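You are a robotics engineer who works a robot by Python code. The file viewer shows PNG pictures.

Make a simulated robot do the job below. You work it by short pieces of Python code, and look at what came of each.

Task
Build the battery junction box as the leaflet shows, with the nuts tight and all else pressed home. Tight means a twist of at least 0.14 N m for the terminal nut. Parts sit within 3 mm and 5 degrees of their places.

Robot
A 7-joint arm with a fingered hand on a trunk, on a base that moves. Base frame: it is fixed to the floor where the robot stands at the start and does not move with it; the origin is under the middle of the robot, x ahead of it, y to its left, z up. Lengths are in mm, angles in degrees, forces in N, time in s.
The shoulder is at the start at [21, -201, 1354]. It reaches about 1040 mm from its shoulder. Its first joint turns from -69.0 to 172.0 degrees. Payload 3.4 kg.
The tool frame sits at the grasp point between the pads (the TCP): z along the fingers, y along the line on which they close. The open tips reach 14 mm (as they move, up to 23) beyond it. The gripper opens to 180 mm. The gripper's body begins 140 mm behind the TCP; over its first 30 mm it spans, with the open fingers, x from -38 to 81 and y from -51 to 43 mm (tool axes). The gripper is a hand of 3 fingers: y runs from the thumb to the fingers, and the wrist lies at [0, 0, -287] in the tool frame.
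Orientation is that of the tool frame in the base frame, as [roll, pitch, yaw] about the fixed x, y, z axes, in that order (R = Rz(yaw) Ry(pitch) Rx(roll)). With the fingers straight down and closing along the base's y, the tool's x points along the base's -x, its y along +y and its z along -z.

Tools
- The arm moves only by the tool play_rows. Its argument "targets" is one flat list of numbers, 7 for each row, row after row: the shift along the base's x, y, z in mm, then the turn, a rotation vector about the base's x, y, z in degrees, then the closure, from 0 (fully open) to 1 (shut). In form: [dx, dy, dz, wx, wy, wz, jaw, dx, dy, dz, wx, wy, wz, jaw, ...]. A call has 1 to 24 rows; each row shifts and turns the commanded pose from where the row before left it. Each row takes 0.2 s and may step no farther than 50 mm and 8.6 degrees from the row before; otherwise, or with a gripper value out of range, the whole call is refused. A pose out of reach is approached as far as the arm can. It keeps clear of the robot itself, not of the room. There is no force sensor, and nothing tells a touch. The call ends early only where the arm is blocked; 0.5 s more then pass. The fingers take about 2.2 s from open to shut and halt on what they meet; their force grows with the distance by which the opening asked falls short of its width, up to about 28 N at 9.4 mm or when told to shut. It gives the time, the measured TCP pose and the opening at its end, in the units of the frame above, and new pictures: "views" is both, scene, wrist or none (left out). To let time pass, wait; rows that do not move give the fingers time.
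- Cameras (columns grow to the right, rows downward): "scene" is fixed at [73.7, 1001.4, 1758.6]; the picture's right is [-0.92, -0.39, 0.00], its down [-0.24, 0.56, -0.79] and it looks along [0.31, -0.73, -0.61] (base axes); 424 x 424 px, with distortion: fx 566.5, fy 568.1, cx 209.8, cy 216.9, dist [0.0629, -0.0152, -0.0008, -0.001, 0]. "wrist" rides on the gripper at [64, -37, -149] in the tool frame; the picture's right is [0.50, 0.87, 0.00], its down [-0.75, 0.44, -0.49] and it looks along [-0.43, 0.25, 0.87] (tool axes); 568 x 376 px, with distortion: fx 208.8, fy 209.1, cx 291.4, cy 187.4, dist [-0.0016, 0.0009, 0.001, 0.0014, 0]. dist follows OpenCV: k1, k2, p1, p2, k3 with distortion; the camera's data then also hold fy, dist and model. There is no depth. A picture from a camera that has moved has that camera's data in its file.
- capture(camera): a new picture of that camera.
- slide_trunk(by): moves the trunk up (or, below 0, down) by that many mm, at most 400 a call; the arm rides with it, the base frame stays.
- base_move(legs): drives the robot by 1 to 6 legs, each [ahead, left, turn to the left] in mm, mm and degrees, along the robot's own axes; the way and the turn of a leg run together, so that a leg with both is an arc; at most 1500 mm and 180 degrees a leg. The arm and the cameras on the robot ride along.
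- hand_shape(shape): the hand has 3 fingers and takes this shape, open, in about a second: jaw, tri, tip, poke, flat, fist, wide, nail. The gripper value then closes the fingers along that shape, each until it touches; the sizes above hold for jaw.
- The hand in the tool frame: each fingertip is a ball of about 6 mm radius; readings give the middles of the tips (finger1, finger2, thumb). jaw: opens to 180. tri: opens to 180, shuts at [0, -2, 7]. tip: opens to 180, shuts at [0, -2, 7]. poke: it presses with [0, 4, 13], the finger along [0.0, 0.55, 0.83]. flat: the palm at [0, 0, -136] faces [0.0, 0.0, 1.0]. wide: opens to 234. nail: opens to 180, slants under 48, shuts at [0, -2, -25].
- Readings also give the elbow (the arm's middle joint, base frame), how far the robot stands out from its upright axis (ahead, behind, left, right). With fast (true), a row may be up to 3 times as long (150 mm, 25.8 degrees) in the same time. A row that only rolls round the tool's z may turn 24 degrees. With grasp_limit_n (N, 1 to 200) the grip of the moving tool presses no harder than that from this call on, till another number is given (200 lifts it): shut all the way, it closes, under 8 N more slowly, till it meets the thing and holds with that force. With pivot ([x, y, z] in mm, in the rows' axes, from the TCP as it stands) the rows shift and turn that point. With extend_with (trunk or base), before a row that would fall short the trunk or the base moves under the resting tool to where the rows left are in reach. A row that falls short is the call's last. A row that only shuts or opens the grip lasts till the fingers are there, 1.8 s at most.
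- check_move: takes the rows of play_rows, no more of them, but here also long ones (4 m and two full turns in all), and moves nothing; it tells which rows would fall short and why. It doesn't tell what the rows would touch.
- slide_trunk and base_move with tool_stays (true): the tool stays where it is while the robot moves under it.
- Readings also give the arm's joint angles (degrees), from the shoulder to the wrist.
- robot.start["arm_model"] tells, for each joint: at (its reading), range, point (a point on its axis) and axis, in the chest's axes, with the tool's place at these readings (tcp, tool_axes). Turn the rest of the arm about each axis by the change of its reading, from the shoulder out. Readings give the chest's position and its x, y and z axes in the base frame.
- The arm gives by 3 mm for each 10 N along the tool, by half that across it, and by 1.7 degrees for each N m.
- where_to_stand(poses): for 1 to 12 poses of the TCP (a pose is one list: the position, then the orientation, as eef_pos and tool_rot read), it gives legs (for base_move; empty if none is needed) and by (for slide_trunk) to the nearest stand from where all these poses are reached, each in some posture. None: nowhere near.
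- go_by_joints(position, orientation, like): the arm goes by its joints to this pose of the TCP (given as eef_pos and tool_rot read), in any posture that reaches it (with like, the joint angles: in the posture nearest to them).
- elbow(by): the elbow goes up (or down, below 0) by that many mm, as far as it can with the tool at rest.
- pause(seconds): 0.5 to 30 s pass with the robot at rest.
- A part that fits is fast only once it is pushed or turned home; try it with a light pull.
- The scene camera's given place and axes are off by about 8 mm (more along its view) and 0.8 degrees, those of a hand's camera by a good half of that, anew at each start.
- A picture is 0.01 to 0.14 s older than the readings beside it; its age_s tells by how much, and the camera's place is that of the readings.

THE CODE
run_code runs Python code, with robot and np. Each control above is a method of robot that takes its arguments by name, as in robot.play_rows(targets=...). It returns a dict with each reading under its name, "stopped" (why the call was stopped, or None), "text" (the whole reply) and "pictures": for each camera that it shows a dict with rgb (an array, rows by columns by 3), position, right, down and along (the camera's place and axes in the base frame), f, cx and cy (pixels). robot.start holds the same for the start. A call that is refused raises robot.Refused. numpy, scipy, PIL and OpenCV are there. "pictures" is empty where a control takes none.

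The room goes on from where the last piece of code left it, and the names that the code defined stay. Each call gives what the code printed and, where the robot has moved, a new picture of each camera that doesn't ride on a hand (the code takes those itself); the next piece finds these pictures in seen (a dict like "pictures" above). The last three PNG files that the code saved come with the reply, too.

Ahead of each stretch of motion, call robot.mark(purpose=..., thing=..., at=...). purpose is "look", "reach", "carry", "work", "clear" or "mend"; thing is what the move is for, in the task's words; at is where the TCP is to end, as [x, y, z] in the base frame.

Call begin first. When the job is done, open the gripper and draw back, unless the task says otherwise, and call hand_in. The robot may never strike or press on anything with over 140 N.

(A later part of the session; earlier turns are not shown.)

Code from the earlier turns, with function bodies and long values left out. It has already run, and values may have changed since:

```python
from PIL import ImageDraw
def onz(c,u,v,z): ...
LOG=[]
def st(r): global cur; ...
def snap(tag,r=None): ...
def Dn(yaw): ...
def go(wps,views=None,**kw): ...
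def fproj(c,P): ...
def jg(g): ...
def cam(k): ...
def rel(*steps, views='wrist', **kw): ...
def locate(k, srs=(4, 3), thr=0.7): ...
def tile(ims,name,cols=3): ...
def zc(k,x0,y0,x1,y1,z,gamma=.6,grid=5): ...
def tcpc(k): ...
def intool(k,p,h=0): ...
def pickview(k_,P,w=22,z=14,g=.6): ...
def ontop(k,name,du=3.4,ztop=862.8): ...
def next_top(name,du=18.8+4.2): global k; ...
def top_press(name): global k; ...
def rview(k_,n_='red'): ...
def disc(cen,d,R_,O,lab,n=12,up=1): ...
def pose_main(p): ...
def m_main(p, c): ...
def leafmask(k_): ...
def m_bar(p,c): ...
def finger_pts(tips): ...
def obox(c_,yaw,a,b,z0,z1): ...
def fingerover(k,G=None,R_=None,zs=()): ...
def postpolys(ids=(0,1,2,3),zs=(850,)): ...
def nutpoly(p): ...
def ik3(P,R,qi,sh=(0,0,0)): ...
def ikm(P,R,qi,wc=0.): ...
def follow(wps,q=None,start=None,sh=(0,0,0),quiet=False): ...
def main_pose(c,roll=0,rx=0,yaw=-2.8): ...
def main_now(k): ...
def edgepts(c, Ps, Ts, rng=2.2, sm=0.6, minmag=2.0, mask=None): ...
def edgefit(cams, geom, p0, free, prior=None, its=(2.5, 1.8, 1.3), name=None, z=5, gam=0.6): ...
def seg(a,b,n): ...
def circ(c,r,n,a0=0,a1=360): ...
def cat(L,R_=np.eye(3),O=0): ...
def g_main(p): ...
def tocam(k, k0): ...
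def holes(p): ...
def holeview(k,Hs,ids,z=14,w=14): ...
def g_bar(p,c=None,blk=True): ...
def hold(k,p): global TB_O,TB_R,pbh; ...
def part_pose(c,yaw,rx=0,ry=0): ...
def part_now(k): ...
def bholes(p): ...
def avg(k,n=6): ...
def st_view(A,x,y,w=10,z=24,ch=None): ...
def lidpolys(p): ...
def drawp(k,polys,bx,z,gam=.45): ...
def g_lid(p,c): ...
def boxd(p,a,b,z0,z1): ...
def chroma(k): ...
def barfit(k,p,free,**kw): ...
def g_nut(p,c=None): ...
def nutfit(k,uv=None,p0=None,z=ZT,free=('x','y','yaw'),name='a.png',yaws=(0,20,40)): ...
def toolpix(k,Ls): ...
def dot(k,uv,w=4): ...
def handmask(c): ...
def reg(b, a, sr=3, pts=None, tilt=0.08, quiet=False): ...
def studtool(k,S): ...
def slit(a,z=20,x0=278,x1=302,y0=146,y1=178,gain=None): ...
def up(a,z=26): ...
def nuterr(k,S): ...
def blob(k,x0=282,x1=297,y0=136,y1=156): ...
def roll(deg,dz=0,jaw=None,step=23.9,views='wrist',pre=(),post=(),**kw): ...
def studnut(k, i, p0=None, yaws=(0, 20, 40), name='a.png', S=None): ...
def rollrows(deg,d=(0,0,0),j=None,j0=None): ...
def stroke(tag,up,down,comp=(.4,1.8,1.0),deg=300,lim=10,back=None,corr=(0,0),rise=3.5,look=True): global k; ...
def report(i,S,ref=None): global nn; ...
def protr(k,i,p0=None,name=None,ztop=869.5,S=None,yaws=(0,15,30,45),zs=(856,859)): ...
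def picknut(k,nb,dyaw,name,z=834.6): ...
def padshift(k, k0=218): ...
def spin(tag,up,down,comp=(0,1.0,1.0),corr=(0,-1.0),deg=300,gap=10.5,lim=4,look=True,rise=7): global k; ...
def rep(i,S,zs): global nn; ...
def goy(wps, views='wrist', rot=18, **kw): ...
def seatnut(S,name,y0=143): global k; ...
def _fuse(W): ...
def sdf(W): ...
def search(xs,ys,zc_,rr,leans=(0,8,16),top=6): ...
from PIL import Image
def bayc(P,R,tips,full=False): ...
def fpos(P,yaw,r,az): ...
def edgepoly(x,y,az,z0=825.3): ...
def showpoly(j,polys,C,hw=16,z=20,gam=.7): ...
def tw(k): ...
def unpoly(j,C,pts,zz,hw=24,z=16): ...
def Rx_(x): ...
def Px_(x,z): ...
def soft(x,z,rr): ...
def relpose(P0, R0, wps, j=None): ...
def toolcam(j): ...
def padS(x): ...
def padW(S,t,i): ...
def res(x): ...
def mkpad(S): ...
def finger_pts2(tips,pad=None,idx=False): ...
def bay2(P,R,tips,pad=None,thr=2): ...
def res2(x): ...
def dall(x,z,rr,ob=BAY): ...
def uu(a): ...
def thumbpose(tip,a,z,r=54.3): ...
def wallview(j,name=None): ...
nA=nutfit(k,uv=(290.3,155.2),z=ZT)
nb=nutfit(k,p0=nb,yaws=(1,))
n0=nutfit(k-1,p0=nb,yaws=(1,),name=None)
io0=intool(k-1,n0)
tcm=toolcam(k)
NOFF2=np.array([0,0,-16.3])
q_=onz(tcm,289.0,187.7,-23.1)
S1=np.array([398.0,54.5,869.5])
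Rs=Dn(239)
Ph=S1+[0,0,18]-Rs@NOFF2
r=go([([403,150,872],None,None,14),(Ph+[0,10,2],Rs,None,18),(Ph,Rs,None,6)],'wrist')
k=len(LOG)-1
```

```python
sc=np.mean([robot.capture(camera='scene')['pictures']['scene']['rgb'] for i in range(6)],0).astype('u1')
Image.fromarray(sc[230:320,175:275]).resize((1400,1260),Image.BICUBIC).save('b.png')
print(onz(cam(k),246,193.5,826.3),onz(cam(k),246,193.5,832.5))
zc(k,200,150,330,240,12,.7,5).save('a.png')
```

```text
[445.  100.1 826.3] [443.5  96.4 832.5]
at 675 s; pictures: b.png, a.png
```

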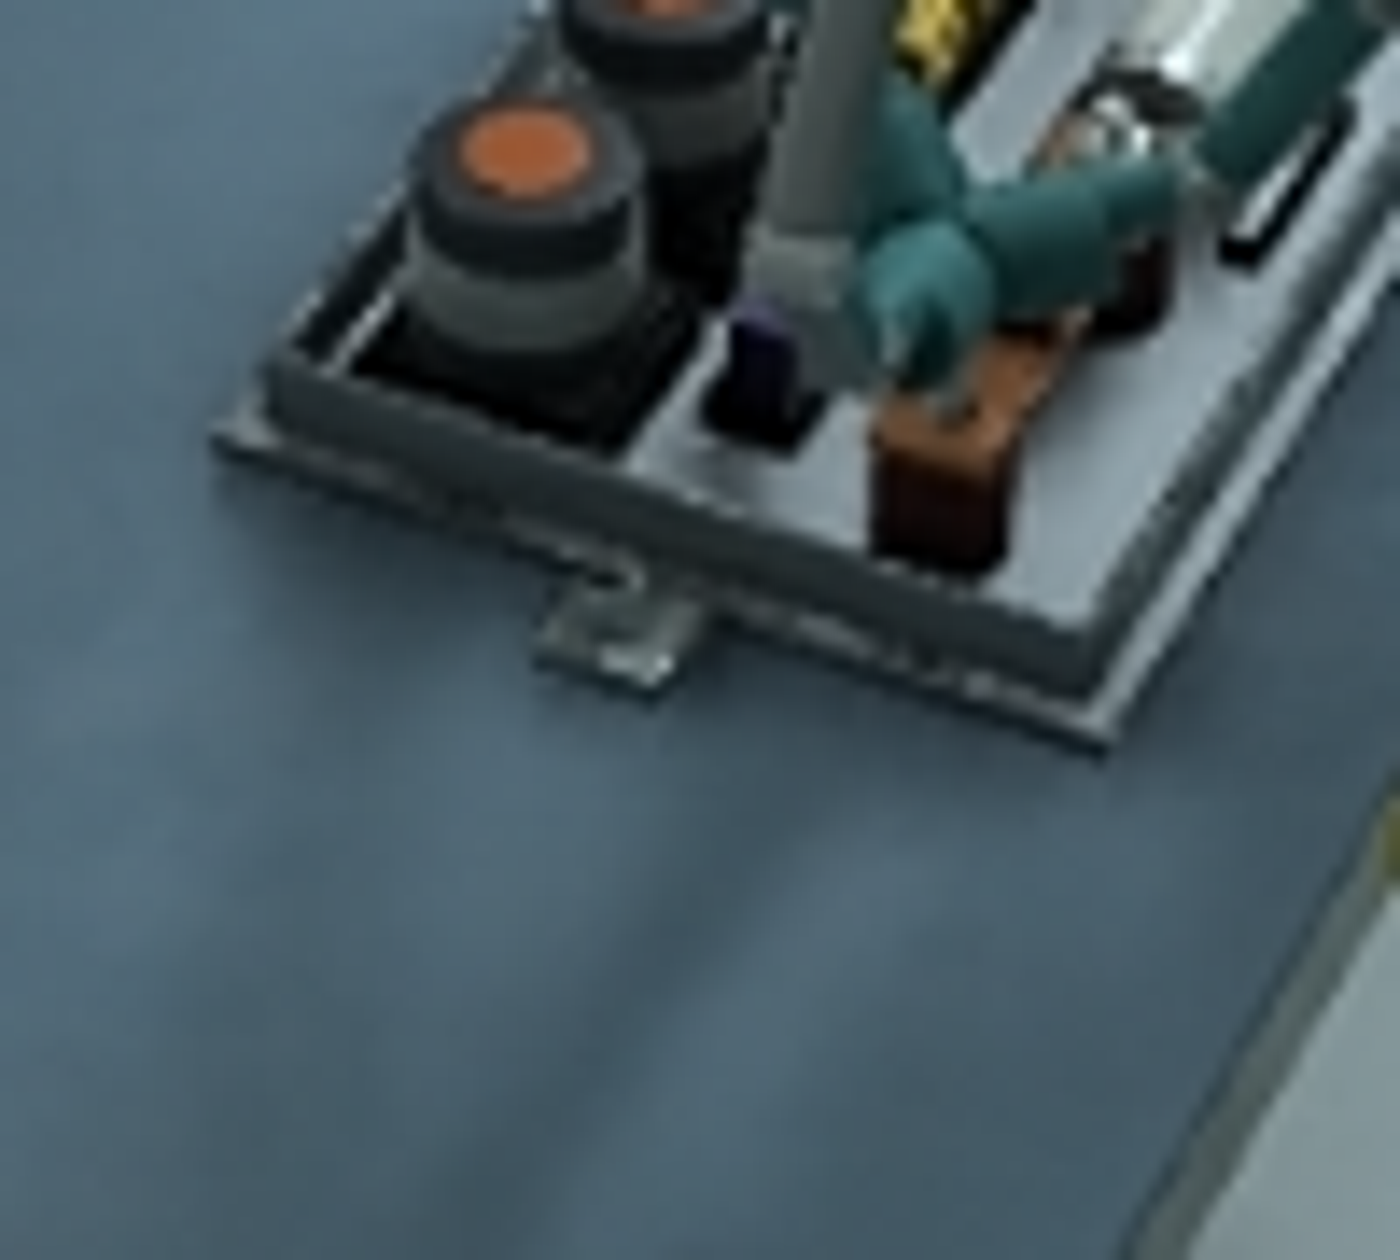

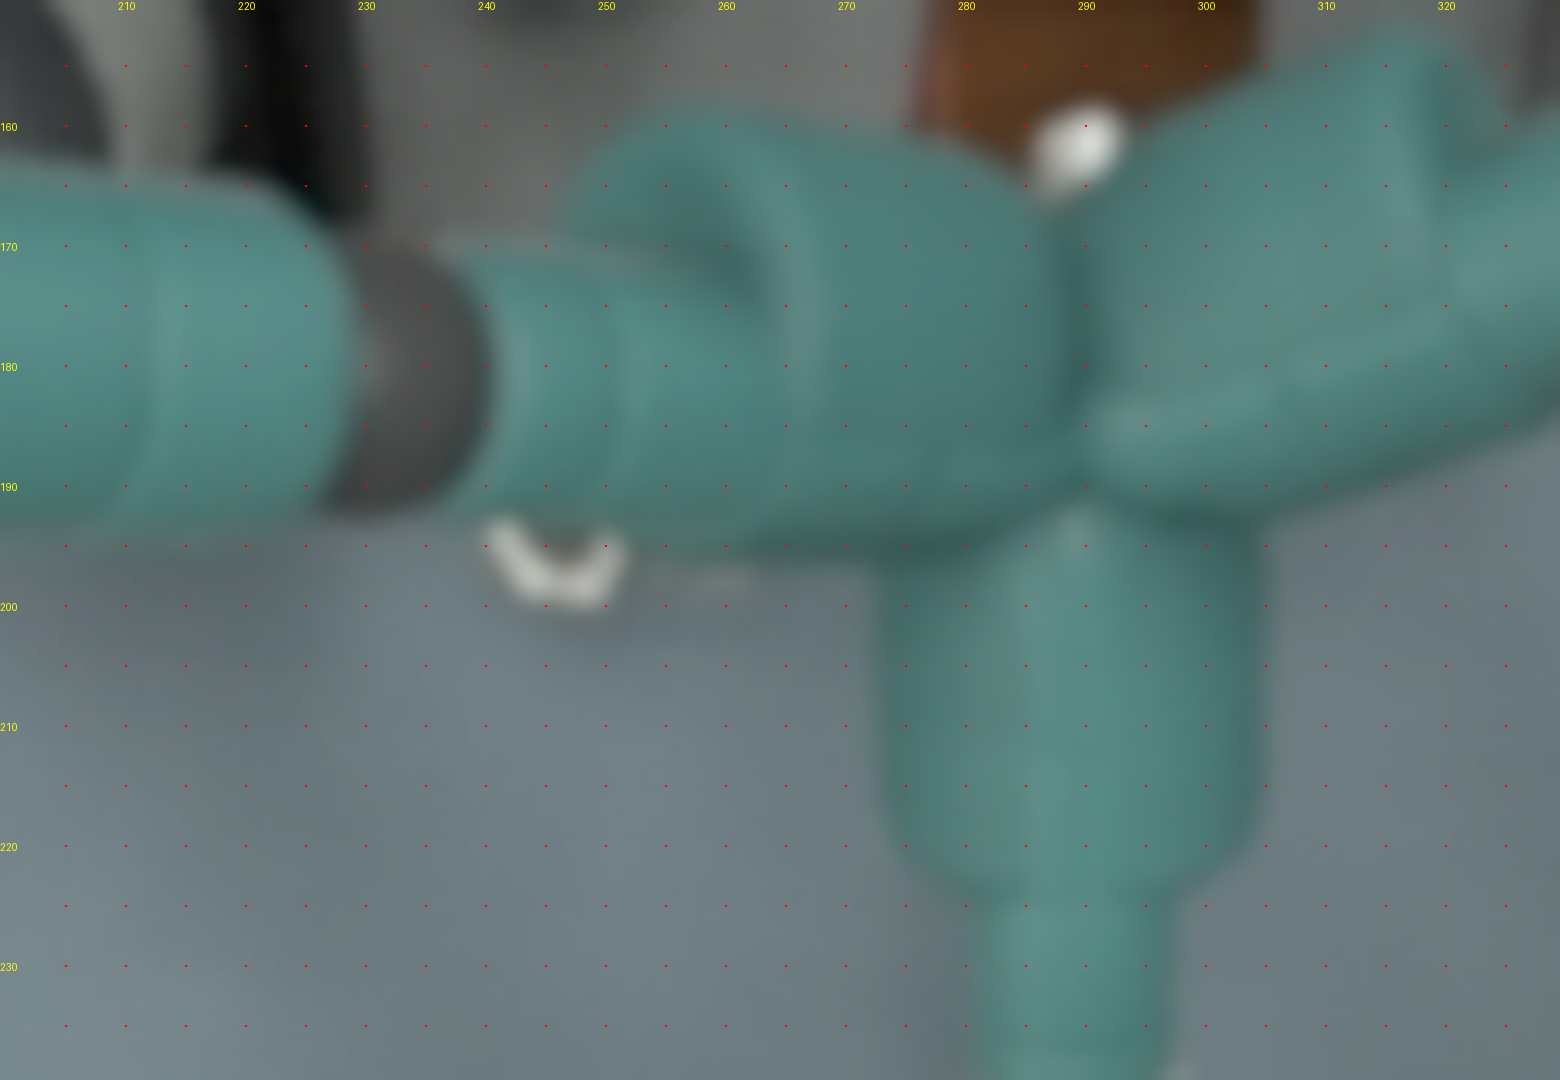

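```python
robot.mark(purpose='mend',thing='terminal nut',at=[393,121,846])
Ph,Rh=thumbpose((440.5,99),-29,885)
r=go([([397,70,902],None,None,20),(np.r_[Ph[:2],900],Rh,jg(96),10),(Ph,Rh,None,6)],'wrist',grasp_limit_n=15);r=robot.pause(seconds=.5);st(r);snap('over tab');k=len(LOG)-1;avg(k,4);locate(k);print(tw(k).round(1))
showpoly(k,[],[443,97,830],hw=34,z=16).save('a.png')
```

```text
t 677.6 pos [393.9, 125.8, 884.7] rot [-179.9, -0.3, -119.3] gap 96.0 stop None q [62.9, 18.1, -93.8, 104.1, 61.8, -85.3, -62.2]
   tips [[47.2, 27.1, 6.9], [-47.5, 28.1, 7.7], [0.2, -55.8, 6.9]]
t 678.1 pos [393.9, 125.7, 884.5] rot [-179.9, -0.2, -119.3] gap 96.0 stop None q [62.9, 18.1, -93.8, 104.1, 61.7, -85.3, -62.2]
   tips [[47.2, 27.1, 6.9], [-47.5, 28.1, 7.7], [0.2, -55.8, 6.9]]
pic 368 over tab [ 394.1   53.2 1033.5]
locate 368 [-0.54, 0.06, -0.31, -0.03, -0.02, -0.06] pc4:2.0 stud1:4.2 orB2:0.5 cornerLN:1.0
[[347.1  98.3 877.2]
 [392.5 181.4 876.1]
 [442.4  98.8 877.2]]
at 678 s; pictures: scene, a.png
```

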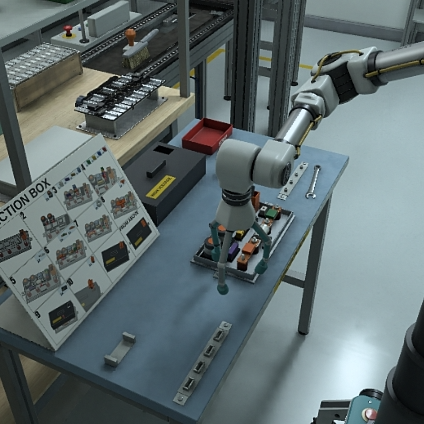

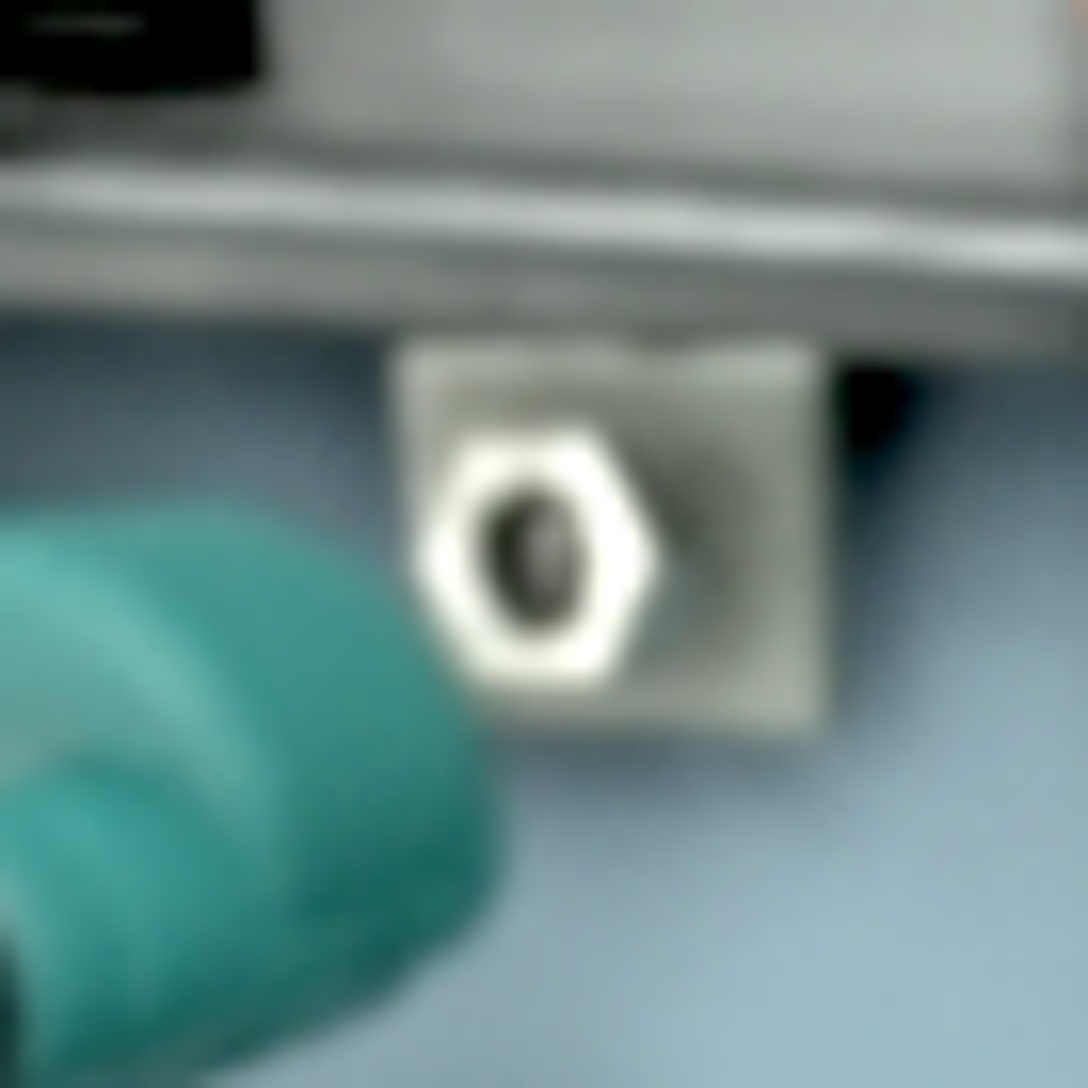

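```python
B=unpoly(k,[443,97,830],[(535,557)],833.5,hw=34,z=16)[0];print(B)
d=B[:2]-3.0*uu(-29)-tw(k)[2][:2];print(d)
r=rel((d[0],d[1],-30,0,None,2),(0,0,-10,0,None,3),grasp_limit_n=5);snap('hook on tab',r);k=len(LOG)-1;avg(k,2);print(tw(k).round(1));I1=showpoly(k,[],[443,105,830],hw=44,z=10)
r=rel((3,9,-1,0,None,3),(3,12,-6,0,None,4),(1,22,0,0,None,4));snap('drawn off',r);k=len(LOG)-1;avg(k,2);print(tw(k).round(1));tile([I1,showpoly(k,[],[447,125,826],hw=44,z=10)],'a.png',2)
```

```text
[443.2  95.8 833.5]
[-1.8 -1.5]
t 679.4 pos [391.8, 123.8, 845.8] rot [-179.8, -0.2, -119.3] gap 96.0 stop None q [60.9, 17.4, -96.6, 100.6, 59.2, -81.5, -63.1]
   tips [[47.2, 27.1, 6.9], [-47.5, 28.1, 7.7], [0.2, -55.8, 6.9]]
pic 369 hook on tab [393.8  52.4 997. ]
[[346.4  97.5 840.3]
 [391.9 180.5 839.1]
 [441.7  97.9 840.4]]
t 682.1 pos [399.0, 166.7, 838.0] rot [179.7, 0.0, -119.2] gap 97.8 stop None q [60.3, 11.1, -96.3, 93.7, 59.8, -80.8, -63.7]
   tips [[47.2, 27.1, 6.9], [-47.5, 28.1, 7.7], [-0.1, -55.8, 7.8]]
pic 370 drawn off [401.4  93.8 987.1]
[[353.  139.9 831. ]
 [398.3 223.1 830.2]
 [448.4 140.8 829.6]]
at 682 s; pictures: scene, a.png
```

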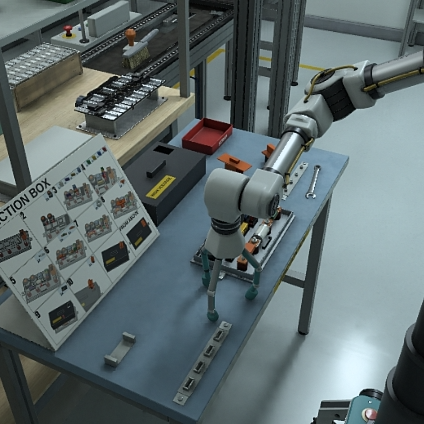

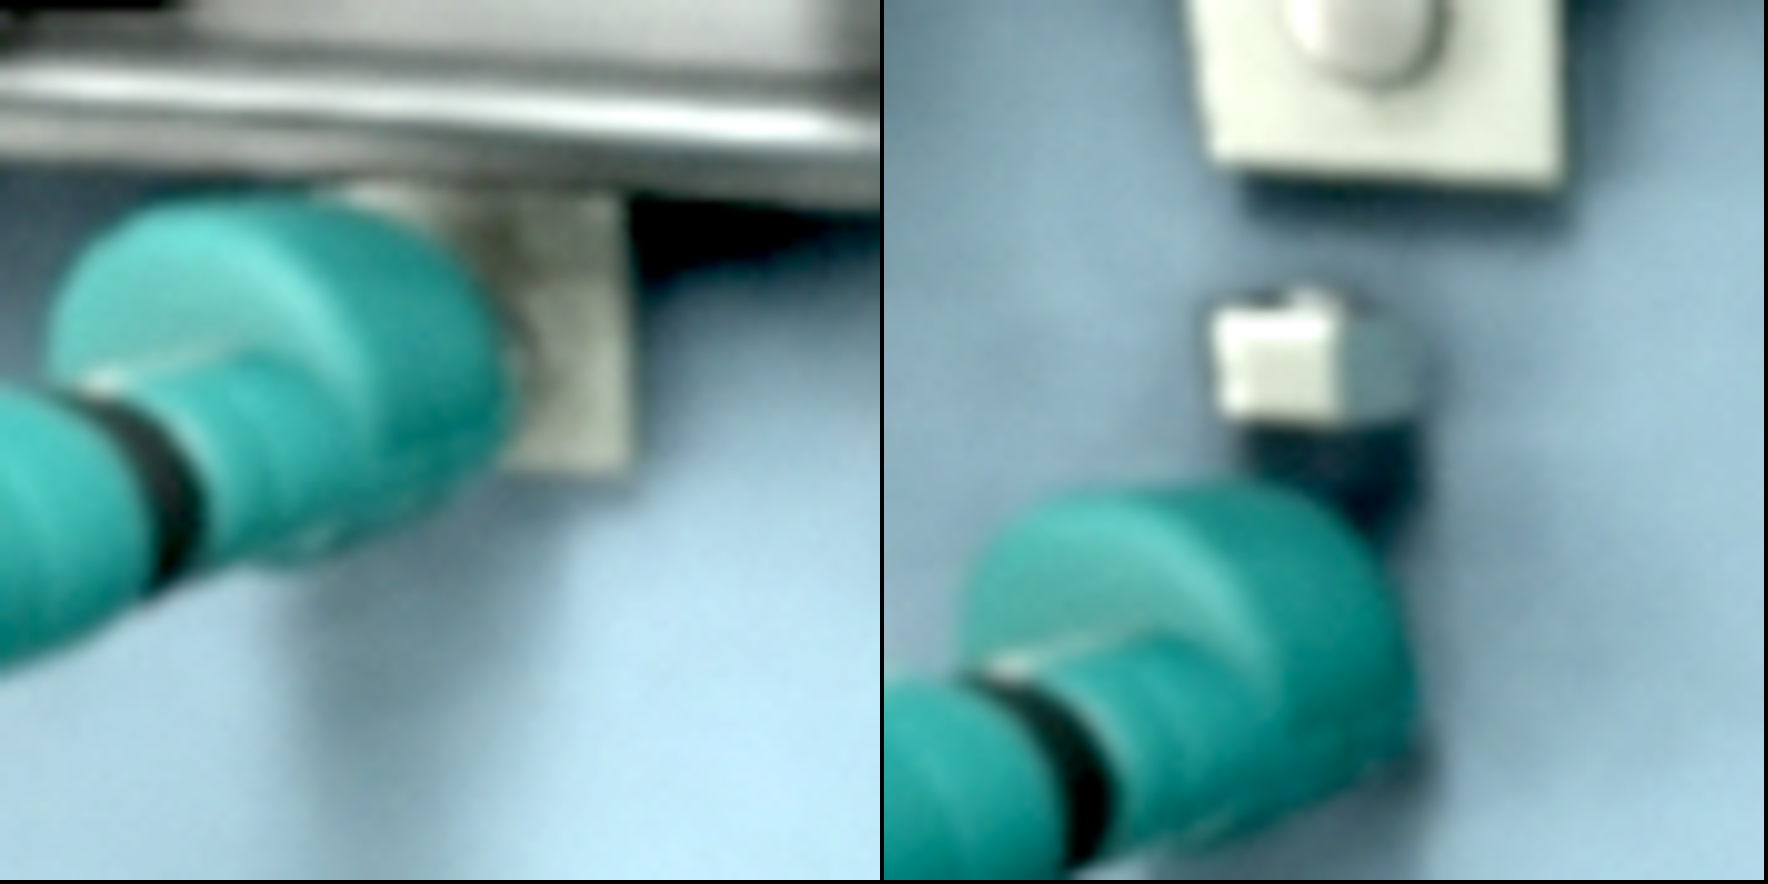

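```python
B=unpoly(k,[447,125,826],[(1275-884,362)],832.7,hw=44,z=10)[0];print(B)
t=tw(k)[2];dx=B[0]-2.5-t[0]
r=rel((dx/2,-3,13,0,None,1),(dx/2,B[1]-15-t[1]+3,0,0,None,2),(0,0,-7.3,0,None,1),(0,13,-1,0,None,4));snap('tipped',r);k=len(LOG)-1;avg(k,2);print(tw(k).round(1));I1=showpoly(k,[],[445,130,826],hw=44,z=10);I1.save('a.png')
```

```text
[448.3 118.3 832.7]
t 684.2 pos [394.7, 143.2, 842.6] rot [179.8, 0.0, -119.2] gap 97.8 stop None q [60.3, 14.9, -96.0, 97.8, 59.3, -81.3, -63.6]
   tips [[47.2, 27.1, 6.9], [-47.5, 28.1, 7.7], [-0.1, -55.8, 7.8]]
pic 371 tipped [396.7  67.7 992.4]
[[348.5 113.7 836.2]
 [393.9 196.8 835.4]
 [444.  114.5 835. ]]
at 684 s; pictures: scene, a.png
```

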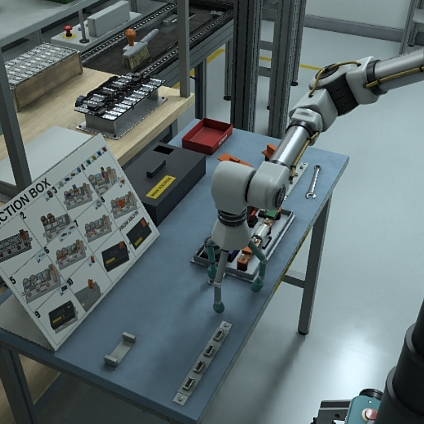

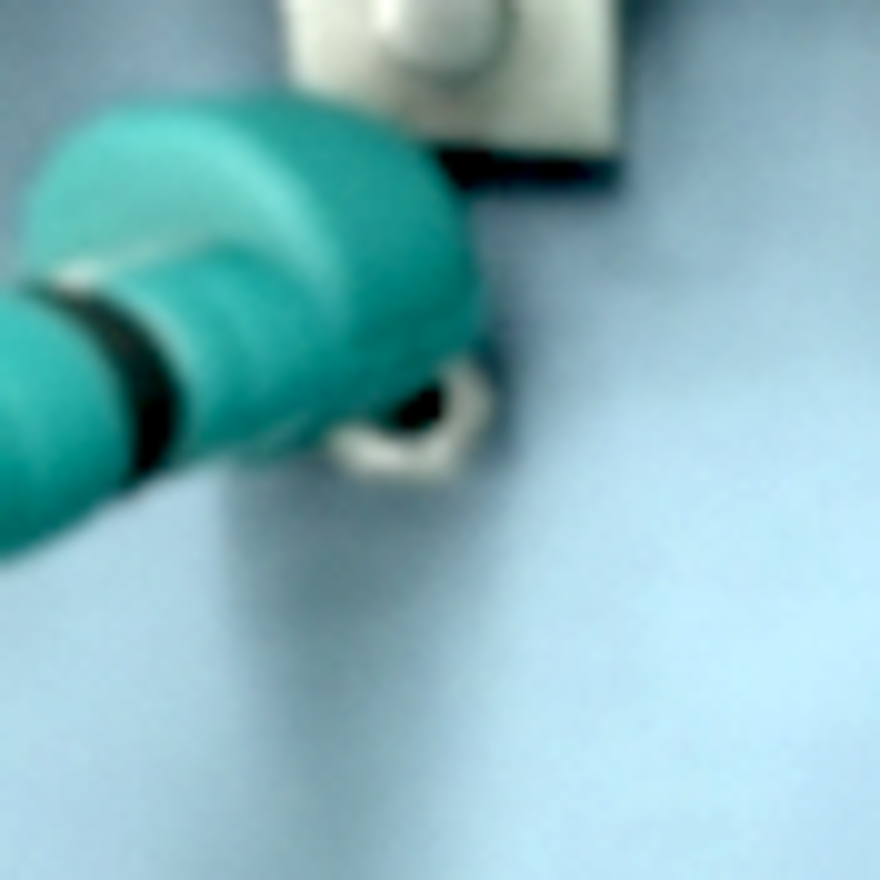

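```python
print([onz(cam(361),u,v,826).round(0) for u,v in [(321,205),(350,207)]])
B=unpoly(k,[445,130,826],[(405,402)],826.3,hw=44,z=10)[0];print(B)
d=B[:2]-3.2*uu(-29)-tw(k)[2][:2];print(d)
r=rel((d[0],d[1],0,0,None,2),(0,0,-4.8,0,None,2),(-7,19,0,0,None,4),(0,0,6,0,None,1),(6,-3,30,0,None,2));snap('drawn out',r);k=len(LOG)-1;avg(k,3);locate(k);print(tw(k).round(1));showpoly(k,[],[443,140,826],hw=44,z=10).save('a.png')
```

```text
[array([379., 222., 826.]), array([356., 223., 826.])]
[447.8 125.8 826.3]
[ 1.  12.8]
t 687.0 pos [396.4, 171.8, 874.9] rot [179.8, 0.1, -119.2] gap 96.3 stop None q [62.1, 11.6, -94.0, 97.7, 61.4, -84.6, -61.9]
   tips [[47.2, 27.1, 6.9], [-47.5, 28.1, 7.7], [-1.0, -54.2, 7.7]]
pic 372 drawn out [ 397.2   96.4 1023.4]
locate 372 [0.49, 2.36, -0.04, -0.08, 0.03, 0.02] tabL:0.1 strip2:0.2
[[348.6 144.8 868.5]
 [393.9 228.  867.9]
 [443.  147.3 867.4]]
at 687 s; pictures: scene, a.png
```

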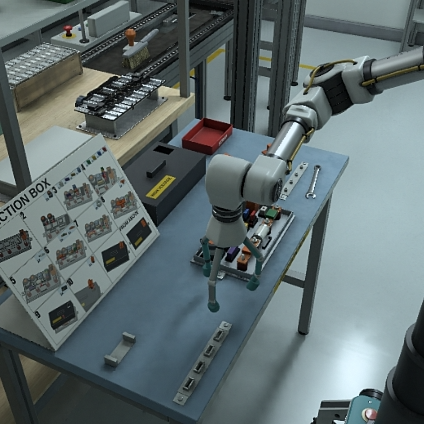

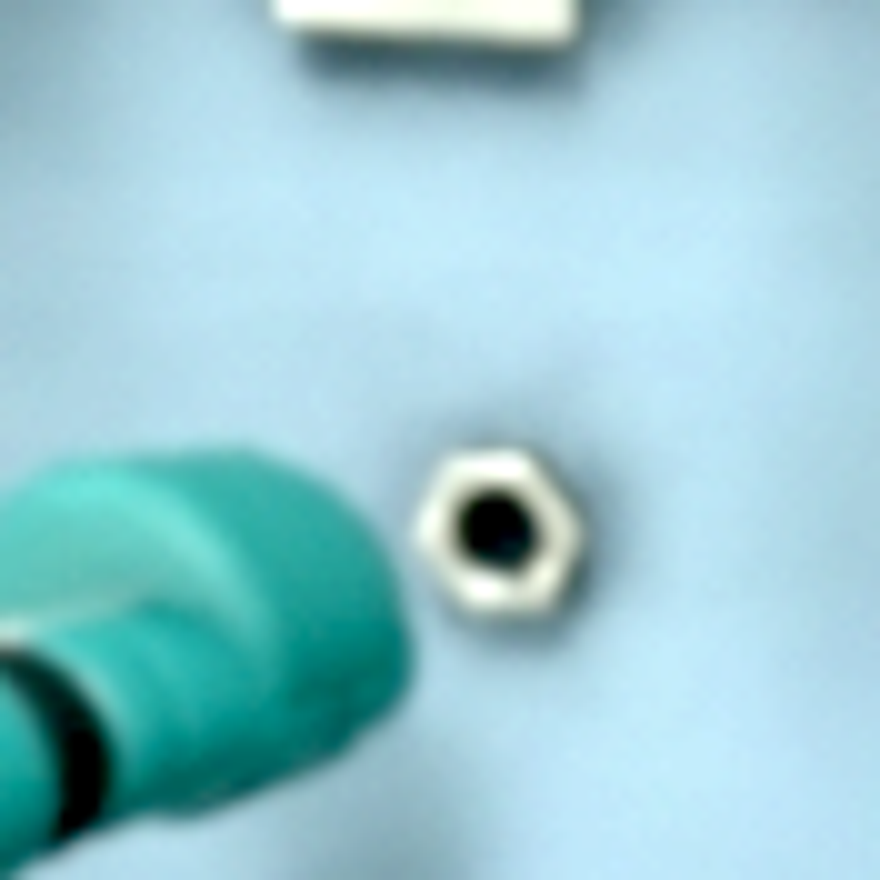

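```python
nA=nutfit(k,p0=dict(nA,x=438.5,y=148),yaws=(0,10,50))
robot.mark(purpose='reach',thing='terminal nut',at=[438.5,147,803])
N=np.array([nA['x'],nA['y']-1.0]);yw=240+((nA['yaw']+30)%60-30);print(yw)
r=go([(np.r_[N,866],Dn(yw),jg(23),9),(np.r_[N,850],None,None,5),(np.r_[N,815],None,None,9)],'wrist',grasp_limit_n=15);snap('nail low',r);k=len(LOG)-1;avg(k,3);locate(k)
nb=nutfit(k,p0=nA,yaws=(nA['yaw'],));print(intool(k,nb),tcpc(k)[0])
```

```text
x=439.20(0.12) y=146.98(0.12) yaw=0.97(3.04) med 0.15
x=439.18(0.11) y=146.97(0.12) yaw=1.38(2.96) med 0.17
x=439.17(0.12) y=146.99(0.12) yaw=59.67(2.91) med 0.15
x=439.19(0.11) y=146.97(0.12) yaw=60.81(2.95) med 0.16
240.81243030784432
t 690.3 pos [438.2, 145.2, 813.1] rot [-180.0, -0.3, -119.3] gap 23.3 stop None q [59.9, 10.7, -96.2, 85.2, 60.6, -77.3, -70.8]
   tips [[16.1, 9.1, -24.9], [-16.2, 8.4, -24.8], [0.4, -17.7, -24.9]]
pic 373 nail low [440.4  73.  964.5]
locate 373 [-0.34, -0.46, 0.51, 0.03, -0.01, -0.04] tabL:0.1 slot1:0.1 strip2:0.1 cornerLN:0.1
x=439.36(0.11) y=146.37(0.09) yaw=63.67(3.33) med 0.12
x=439.36(0.11) y=146.40(0.10) yaw=63.40(3.45) med 0.17
[-0.4  0.4 -5.6] [439.5 145.8 813.9]
at 690 s; pictures: scene, a.png
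```

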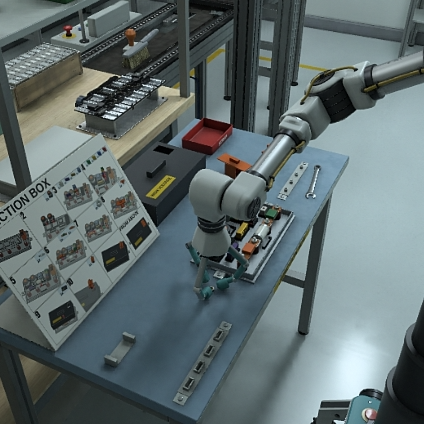

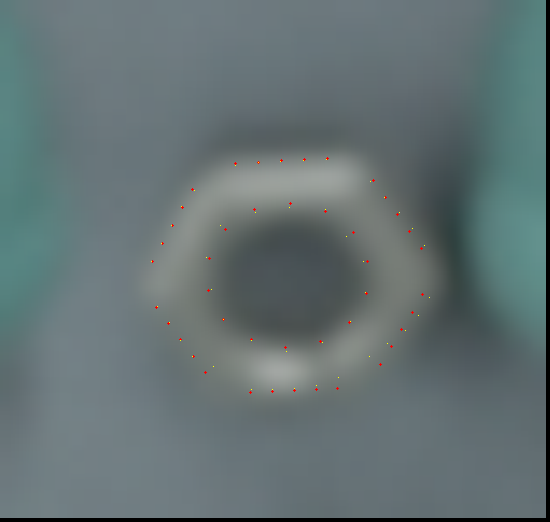

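```python
r=rel((0,0,-9,2,None,1),(0,0,-4.2,0,None,2));snap('nail on table',r);k=len(LOG)-1;print(tcpc(k)[0])
r=rel((0,0,0,0,1.0,1),grasp_limit_n=2.5);snap('nail closed',r);k=len(LOG)-1;avg(k,3)
robot.mark(purpose='carry',thing='terminal nut',at=[398,54.5,846])
r=rel((0,0,4,0,None,1),(0,0,6,0,None,1));snap('nail up',r);k=len(LOG)-1;avg(k,3);print(tcpc(k)[0])
def nutv(js,name='a.png'): tile([zc(j,270,168,310,208,14,.7,5) for j in js],name,3)
nutv([k-2,k-1,k])
```

```text
t 691.1 pos [438.4, 147.0, 802.2] rot [-179.9, -0.3, -117.3] gap 23.4 stop None q [59.2, 10.1, -97.0, 83.6, 60.2, -76.0, -73.2]
   tips [[16.1, 9.1, -24.9], [-16.2, 8.4, -24.8], [0.4, -17.7, -24.9]]
pic 374 nail on table [442.   73.8 951.7]
[438.4 146.6 801.7]
t 692.3 pos [438.9, 148.6, 801.5] rot [-179.9, -0.3, -117.3] gap 11.9 stop None q [59.2, 10.0, -97.0, 83.4, 60.2, -75.9, -73.3]
   tips [[9.8, 5.7, -24.6], [-10.2, 6.4, -25.4], [0.2, -11.0, -25.8]]
pic 375 nail closed [443.2  73.8 951. ]
t 693.2 pos [438.4, 145.0, 810.2] rot [-179.9, -0.2, -117.3] gap 11.0 stop None q [59.8, 10.8, -96.5, 85.2, 60.5, -76.8, -72.7]
   tips [[9.8, 5.7, -24.6], [-10.2, 6.4, -25.4], [0.2, -10.8, -25.3]]
pic 376 nail up [441.7  71.5 961.1]
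[438.2 144.5 811.3]
at 693 s; pictures: scene, a.png
```

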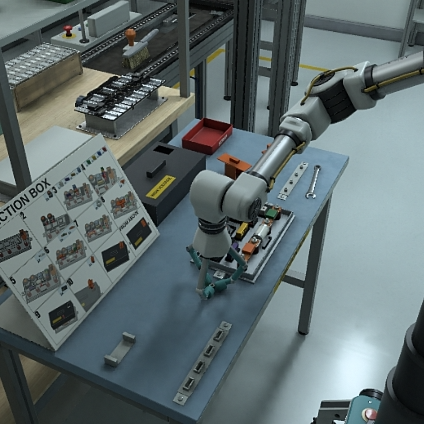

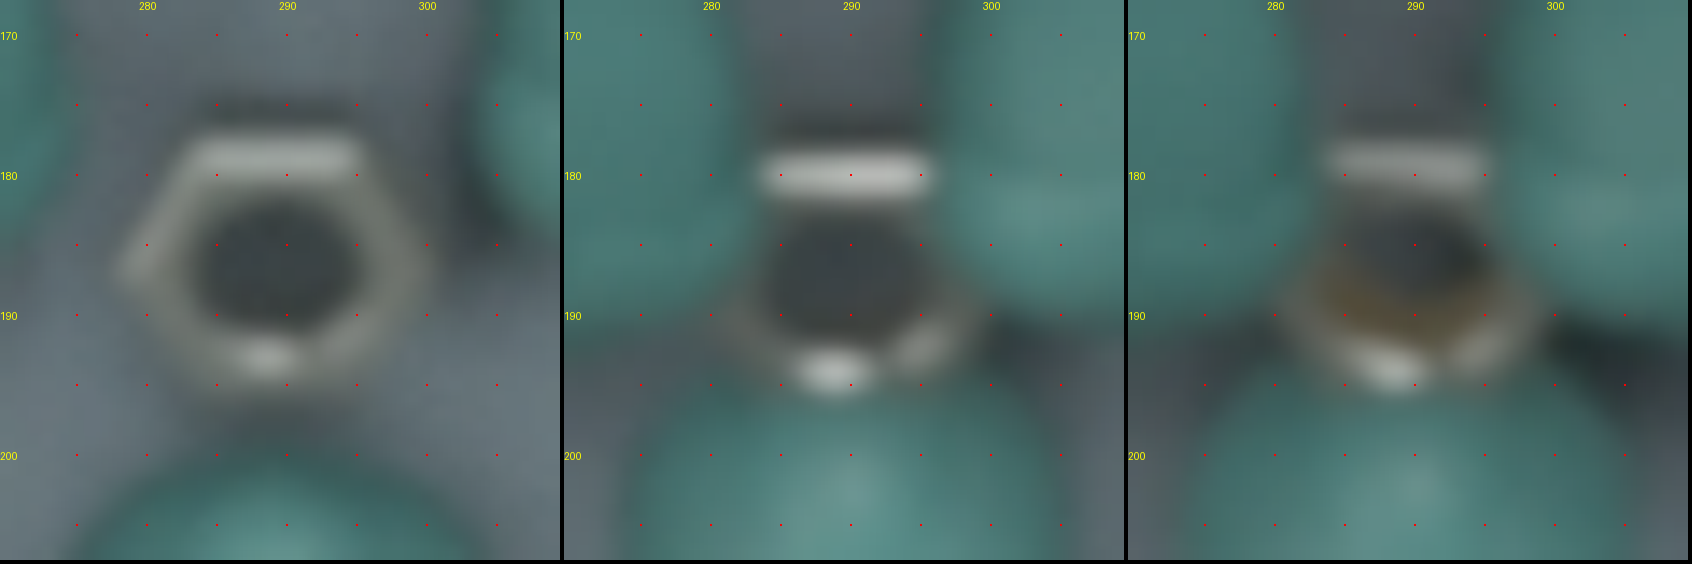

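```python
r=rel((-5,0,0,0,None,1),(-30,-2,0,0,None,3),(-5,0,0,0,None,1));snap('carry low',r);k=len(LOG)-1;avg(k,3);print(tcpc(k)[0])
nutv([k-2,k-1,k])
```

```text
t 694.7 pos [399.7, 143.2, 810.1] rot [-179.9, -0.2, -117.2] gap 11.0 stop None q [58.2, 13.3, -97.5, 92.9, 57.5, -78.5, -67.3]
   tips [[9.8, 5.7, -24.6], [-10.2, 6.4, -25.4], [0.2, -10.8, -25.3]]
pic 377 carry low [403.3  71.  961.2]
[399.7 144.  811.4]
at 695 s; pictures: scene, a.png
```

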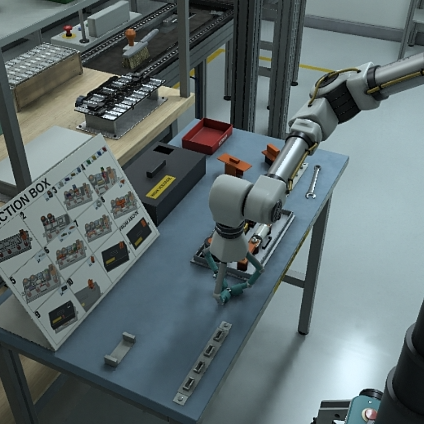

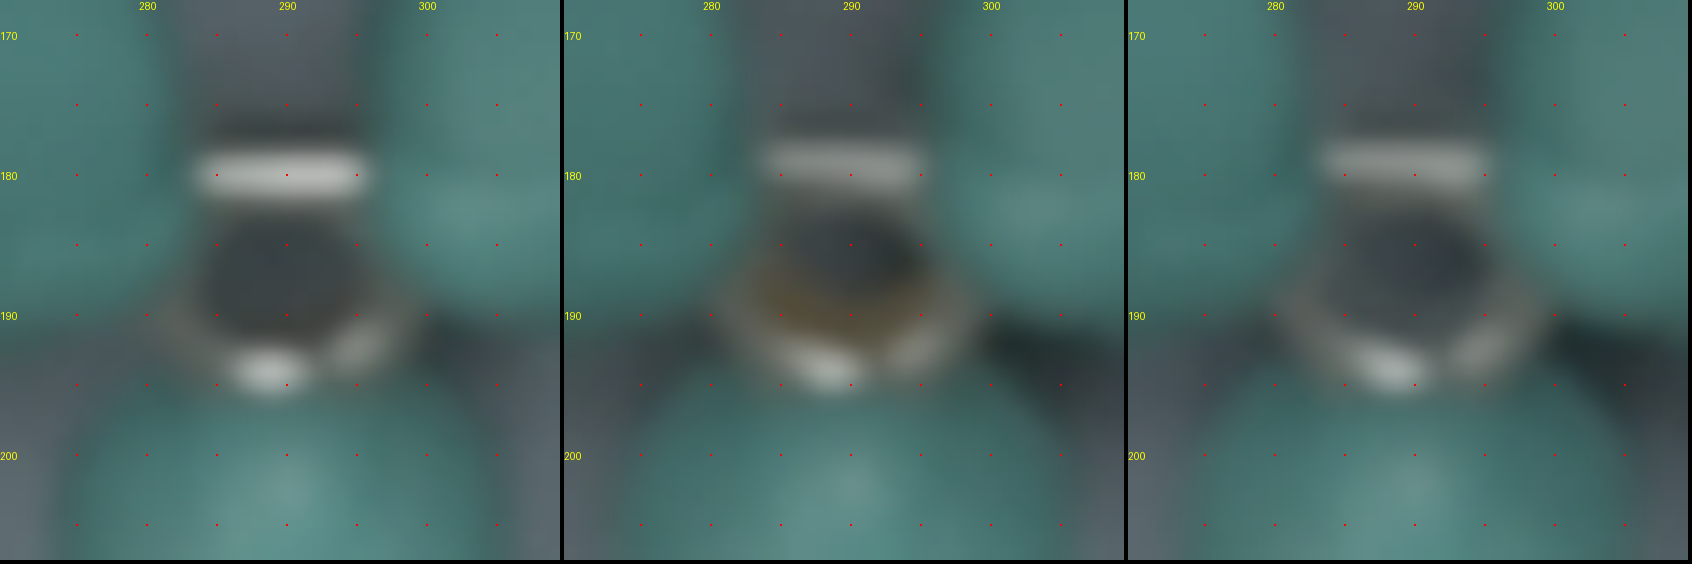

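```python
r=rel((0,-2,4,0,None,1),(-1,-35,40,-3,None,5),(0,-5,4,0,None,1));snap('carry up',r);k=len(LOG)-1;avg(k,4);locate(k);print(tcpc(k)[0])
nutv([k-1,k]);zc(k,235,80,345,210,10,.7,5).save('b.png')
```

```text
t 696.6 pos [397.0, 103.7, 859.1] rot [179.8, 0.1, -119.9] gap 10.7 stop None q [61.6, 20.8, -95.5, 103.5, 60.0, -81.9, -63.5]
   tips [[9.8, 5.7, -24.6], [-10.2, 6.4, -25.4], [0.2, -10.8, -25.3]]
pic 378 carry up [ 396.3   29.2 1007.3]
locate 378 [-0.67, -0.32, -0.58, -0.06, 0.02, 0.0] pc4:2.7 strip2:0.7 stud1:0.9 orB2:0.1 cornerLN:1.2
[396.5 103.  858.4]
at 697 s; pictures: scene, a.png, b.png
```

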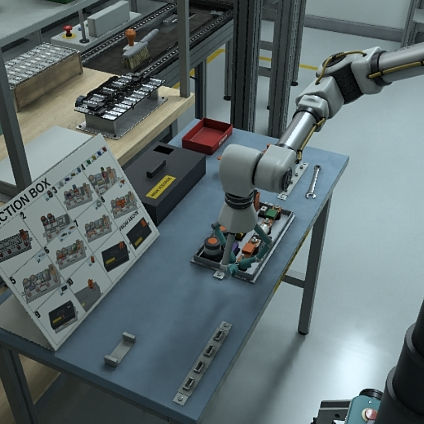

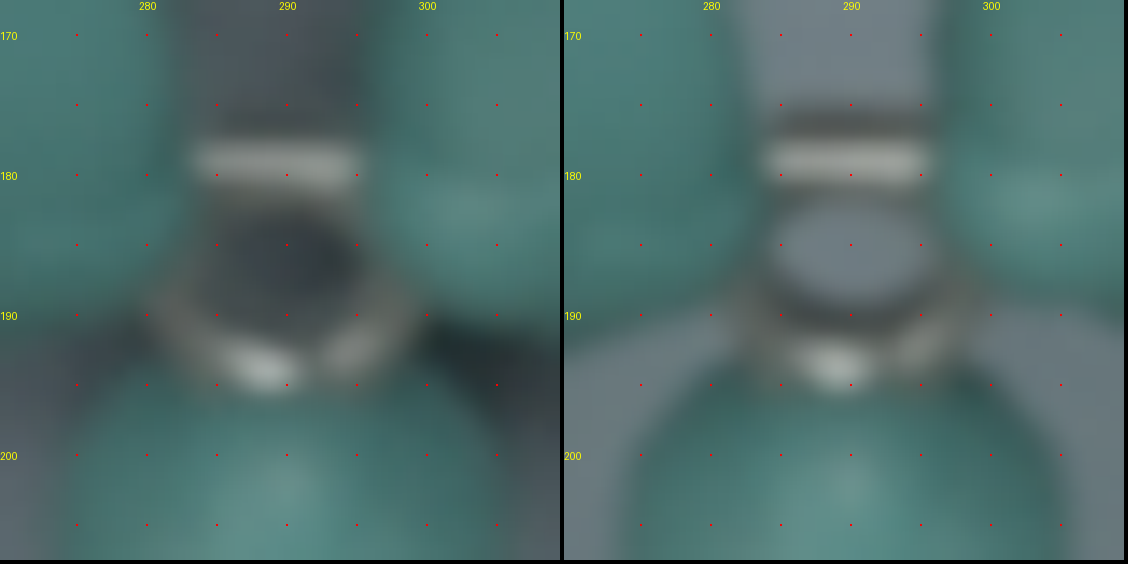

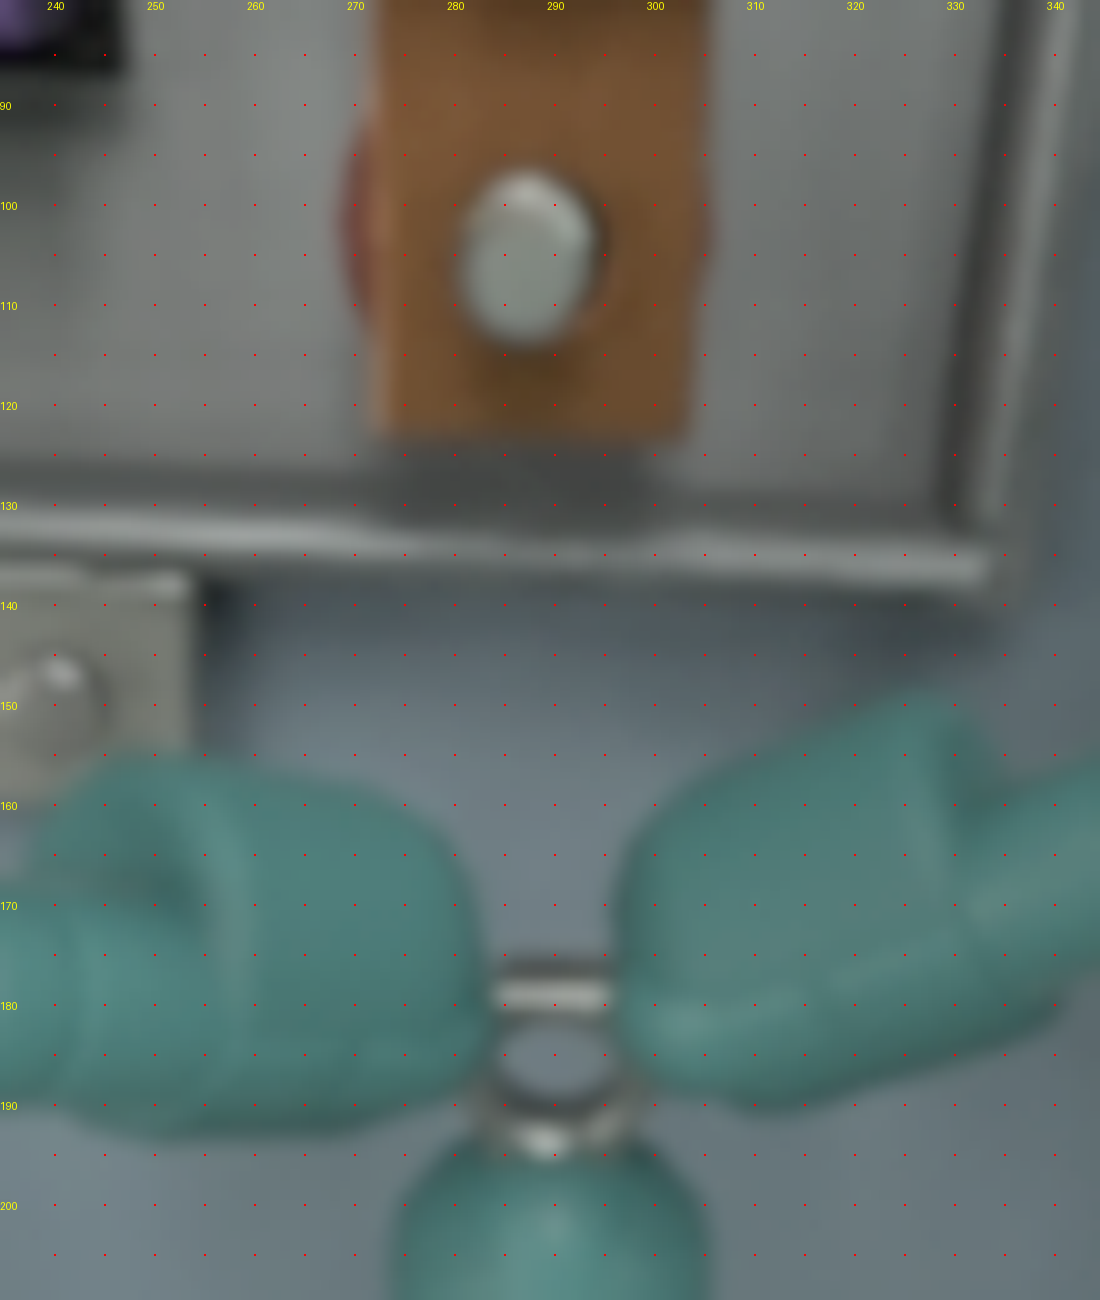

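```python
c=cam(k);S1=onz(c,286.9,107.9,869.5);tcm=toolcam(k);bt=onz(tcm,290.5,184.1,-16.8);tp=onz(tcm,289.6,187.0,-23.6);print(S1,bt,tp,onz(c,287.3,102.5,855))
NOFF2=np.r_[(bt[:2]*2+tp[:2])/3,-16.8];P,R=tcpc(k);e=S1+[0,0,3.5]-(P+R@NOFF2);print(e,NOFF2)
r=rel((e[0]*.1,e[1]*.1,.5,0,None,1),(e[0]*.8,e[1]*.8,0,0,None,5),(e[0]*.1,e[1]*.1,e[2]-.5,0,None,1));snap('over stud 1',r);k=len(LOG)-1;avg(k,5);reg(k,k-1);P,R=tcpc(k);print(S1-(P+R@NOFF2))
c=cam(k);I=zc(k,265,150,315,205,20,.7,5);d=ImageDraw.Draw(I)
for zz in (869.5,855):
    uv=(fproj(c,np.array([[S1[0]+4*np.cos(t),S1[1]+4*np.sin(t),zz] for t in np.linspace(0,6.3,24)]))-[264.5,149.5])*20
    for p_ in uv: d.ellipse([*(p_-1.5),*(p_+1.5)],fill=(0,255,0))
I.save('a.png')
```

```text
[398.3  55.  869.5] [ -1.3   1.1 -16.8] [ -0.3  -0.2 -23.6] [398.1  53.9 855. ]
[  1.9 -49.1  -2.2] [ -1.    0.7 -16.8]
t 698.6 pos [399.3, 53.3, 856.8] rot [179.9, 0.0, -120.0] gap 10.7 stop None q [61.4, 27.3, -95.4, 107.0, 59.8, -80.7, -66.3]
   tips [[9.8, 5.7, -24.6], [-10.2, 6.4, -25.4], [0.2, -10.8, -25.3]]
pic 379 over stud 1 [ 399.7  -20.9 1006.2]
reg: too few 0
[-1.1  0.9 -4. ]
at 699 s; pictures: scene, a.png
```

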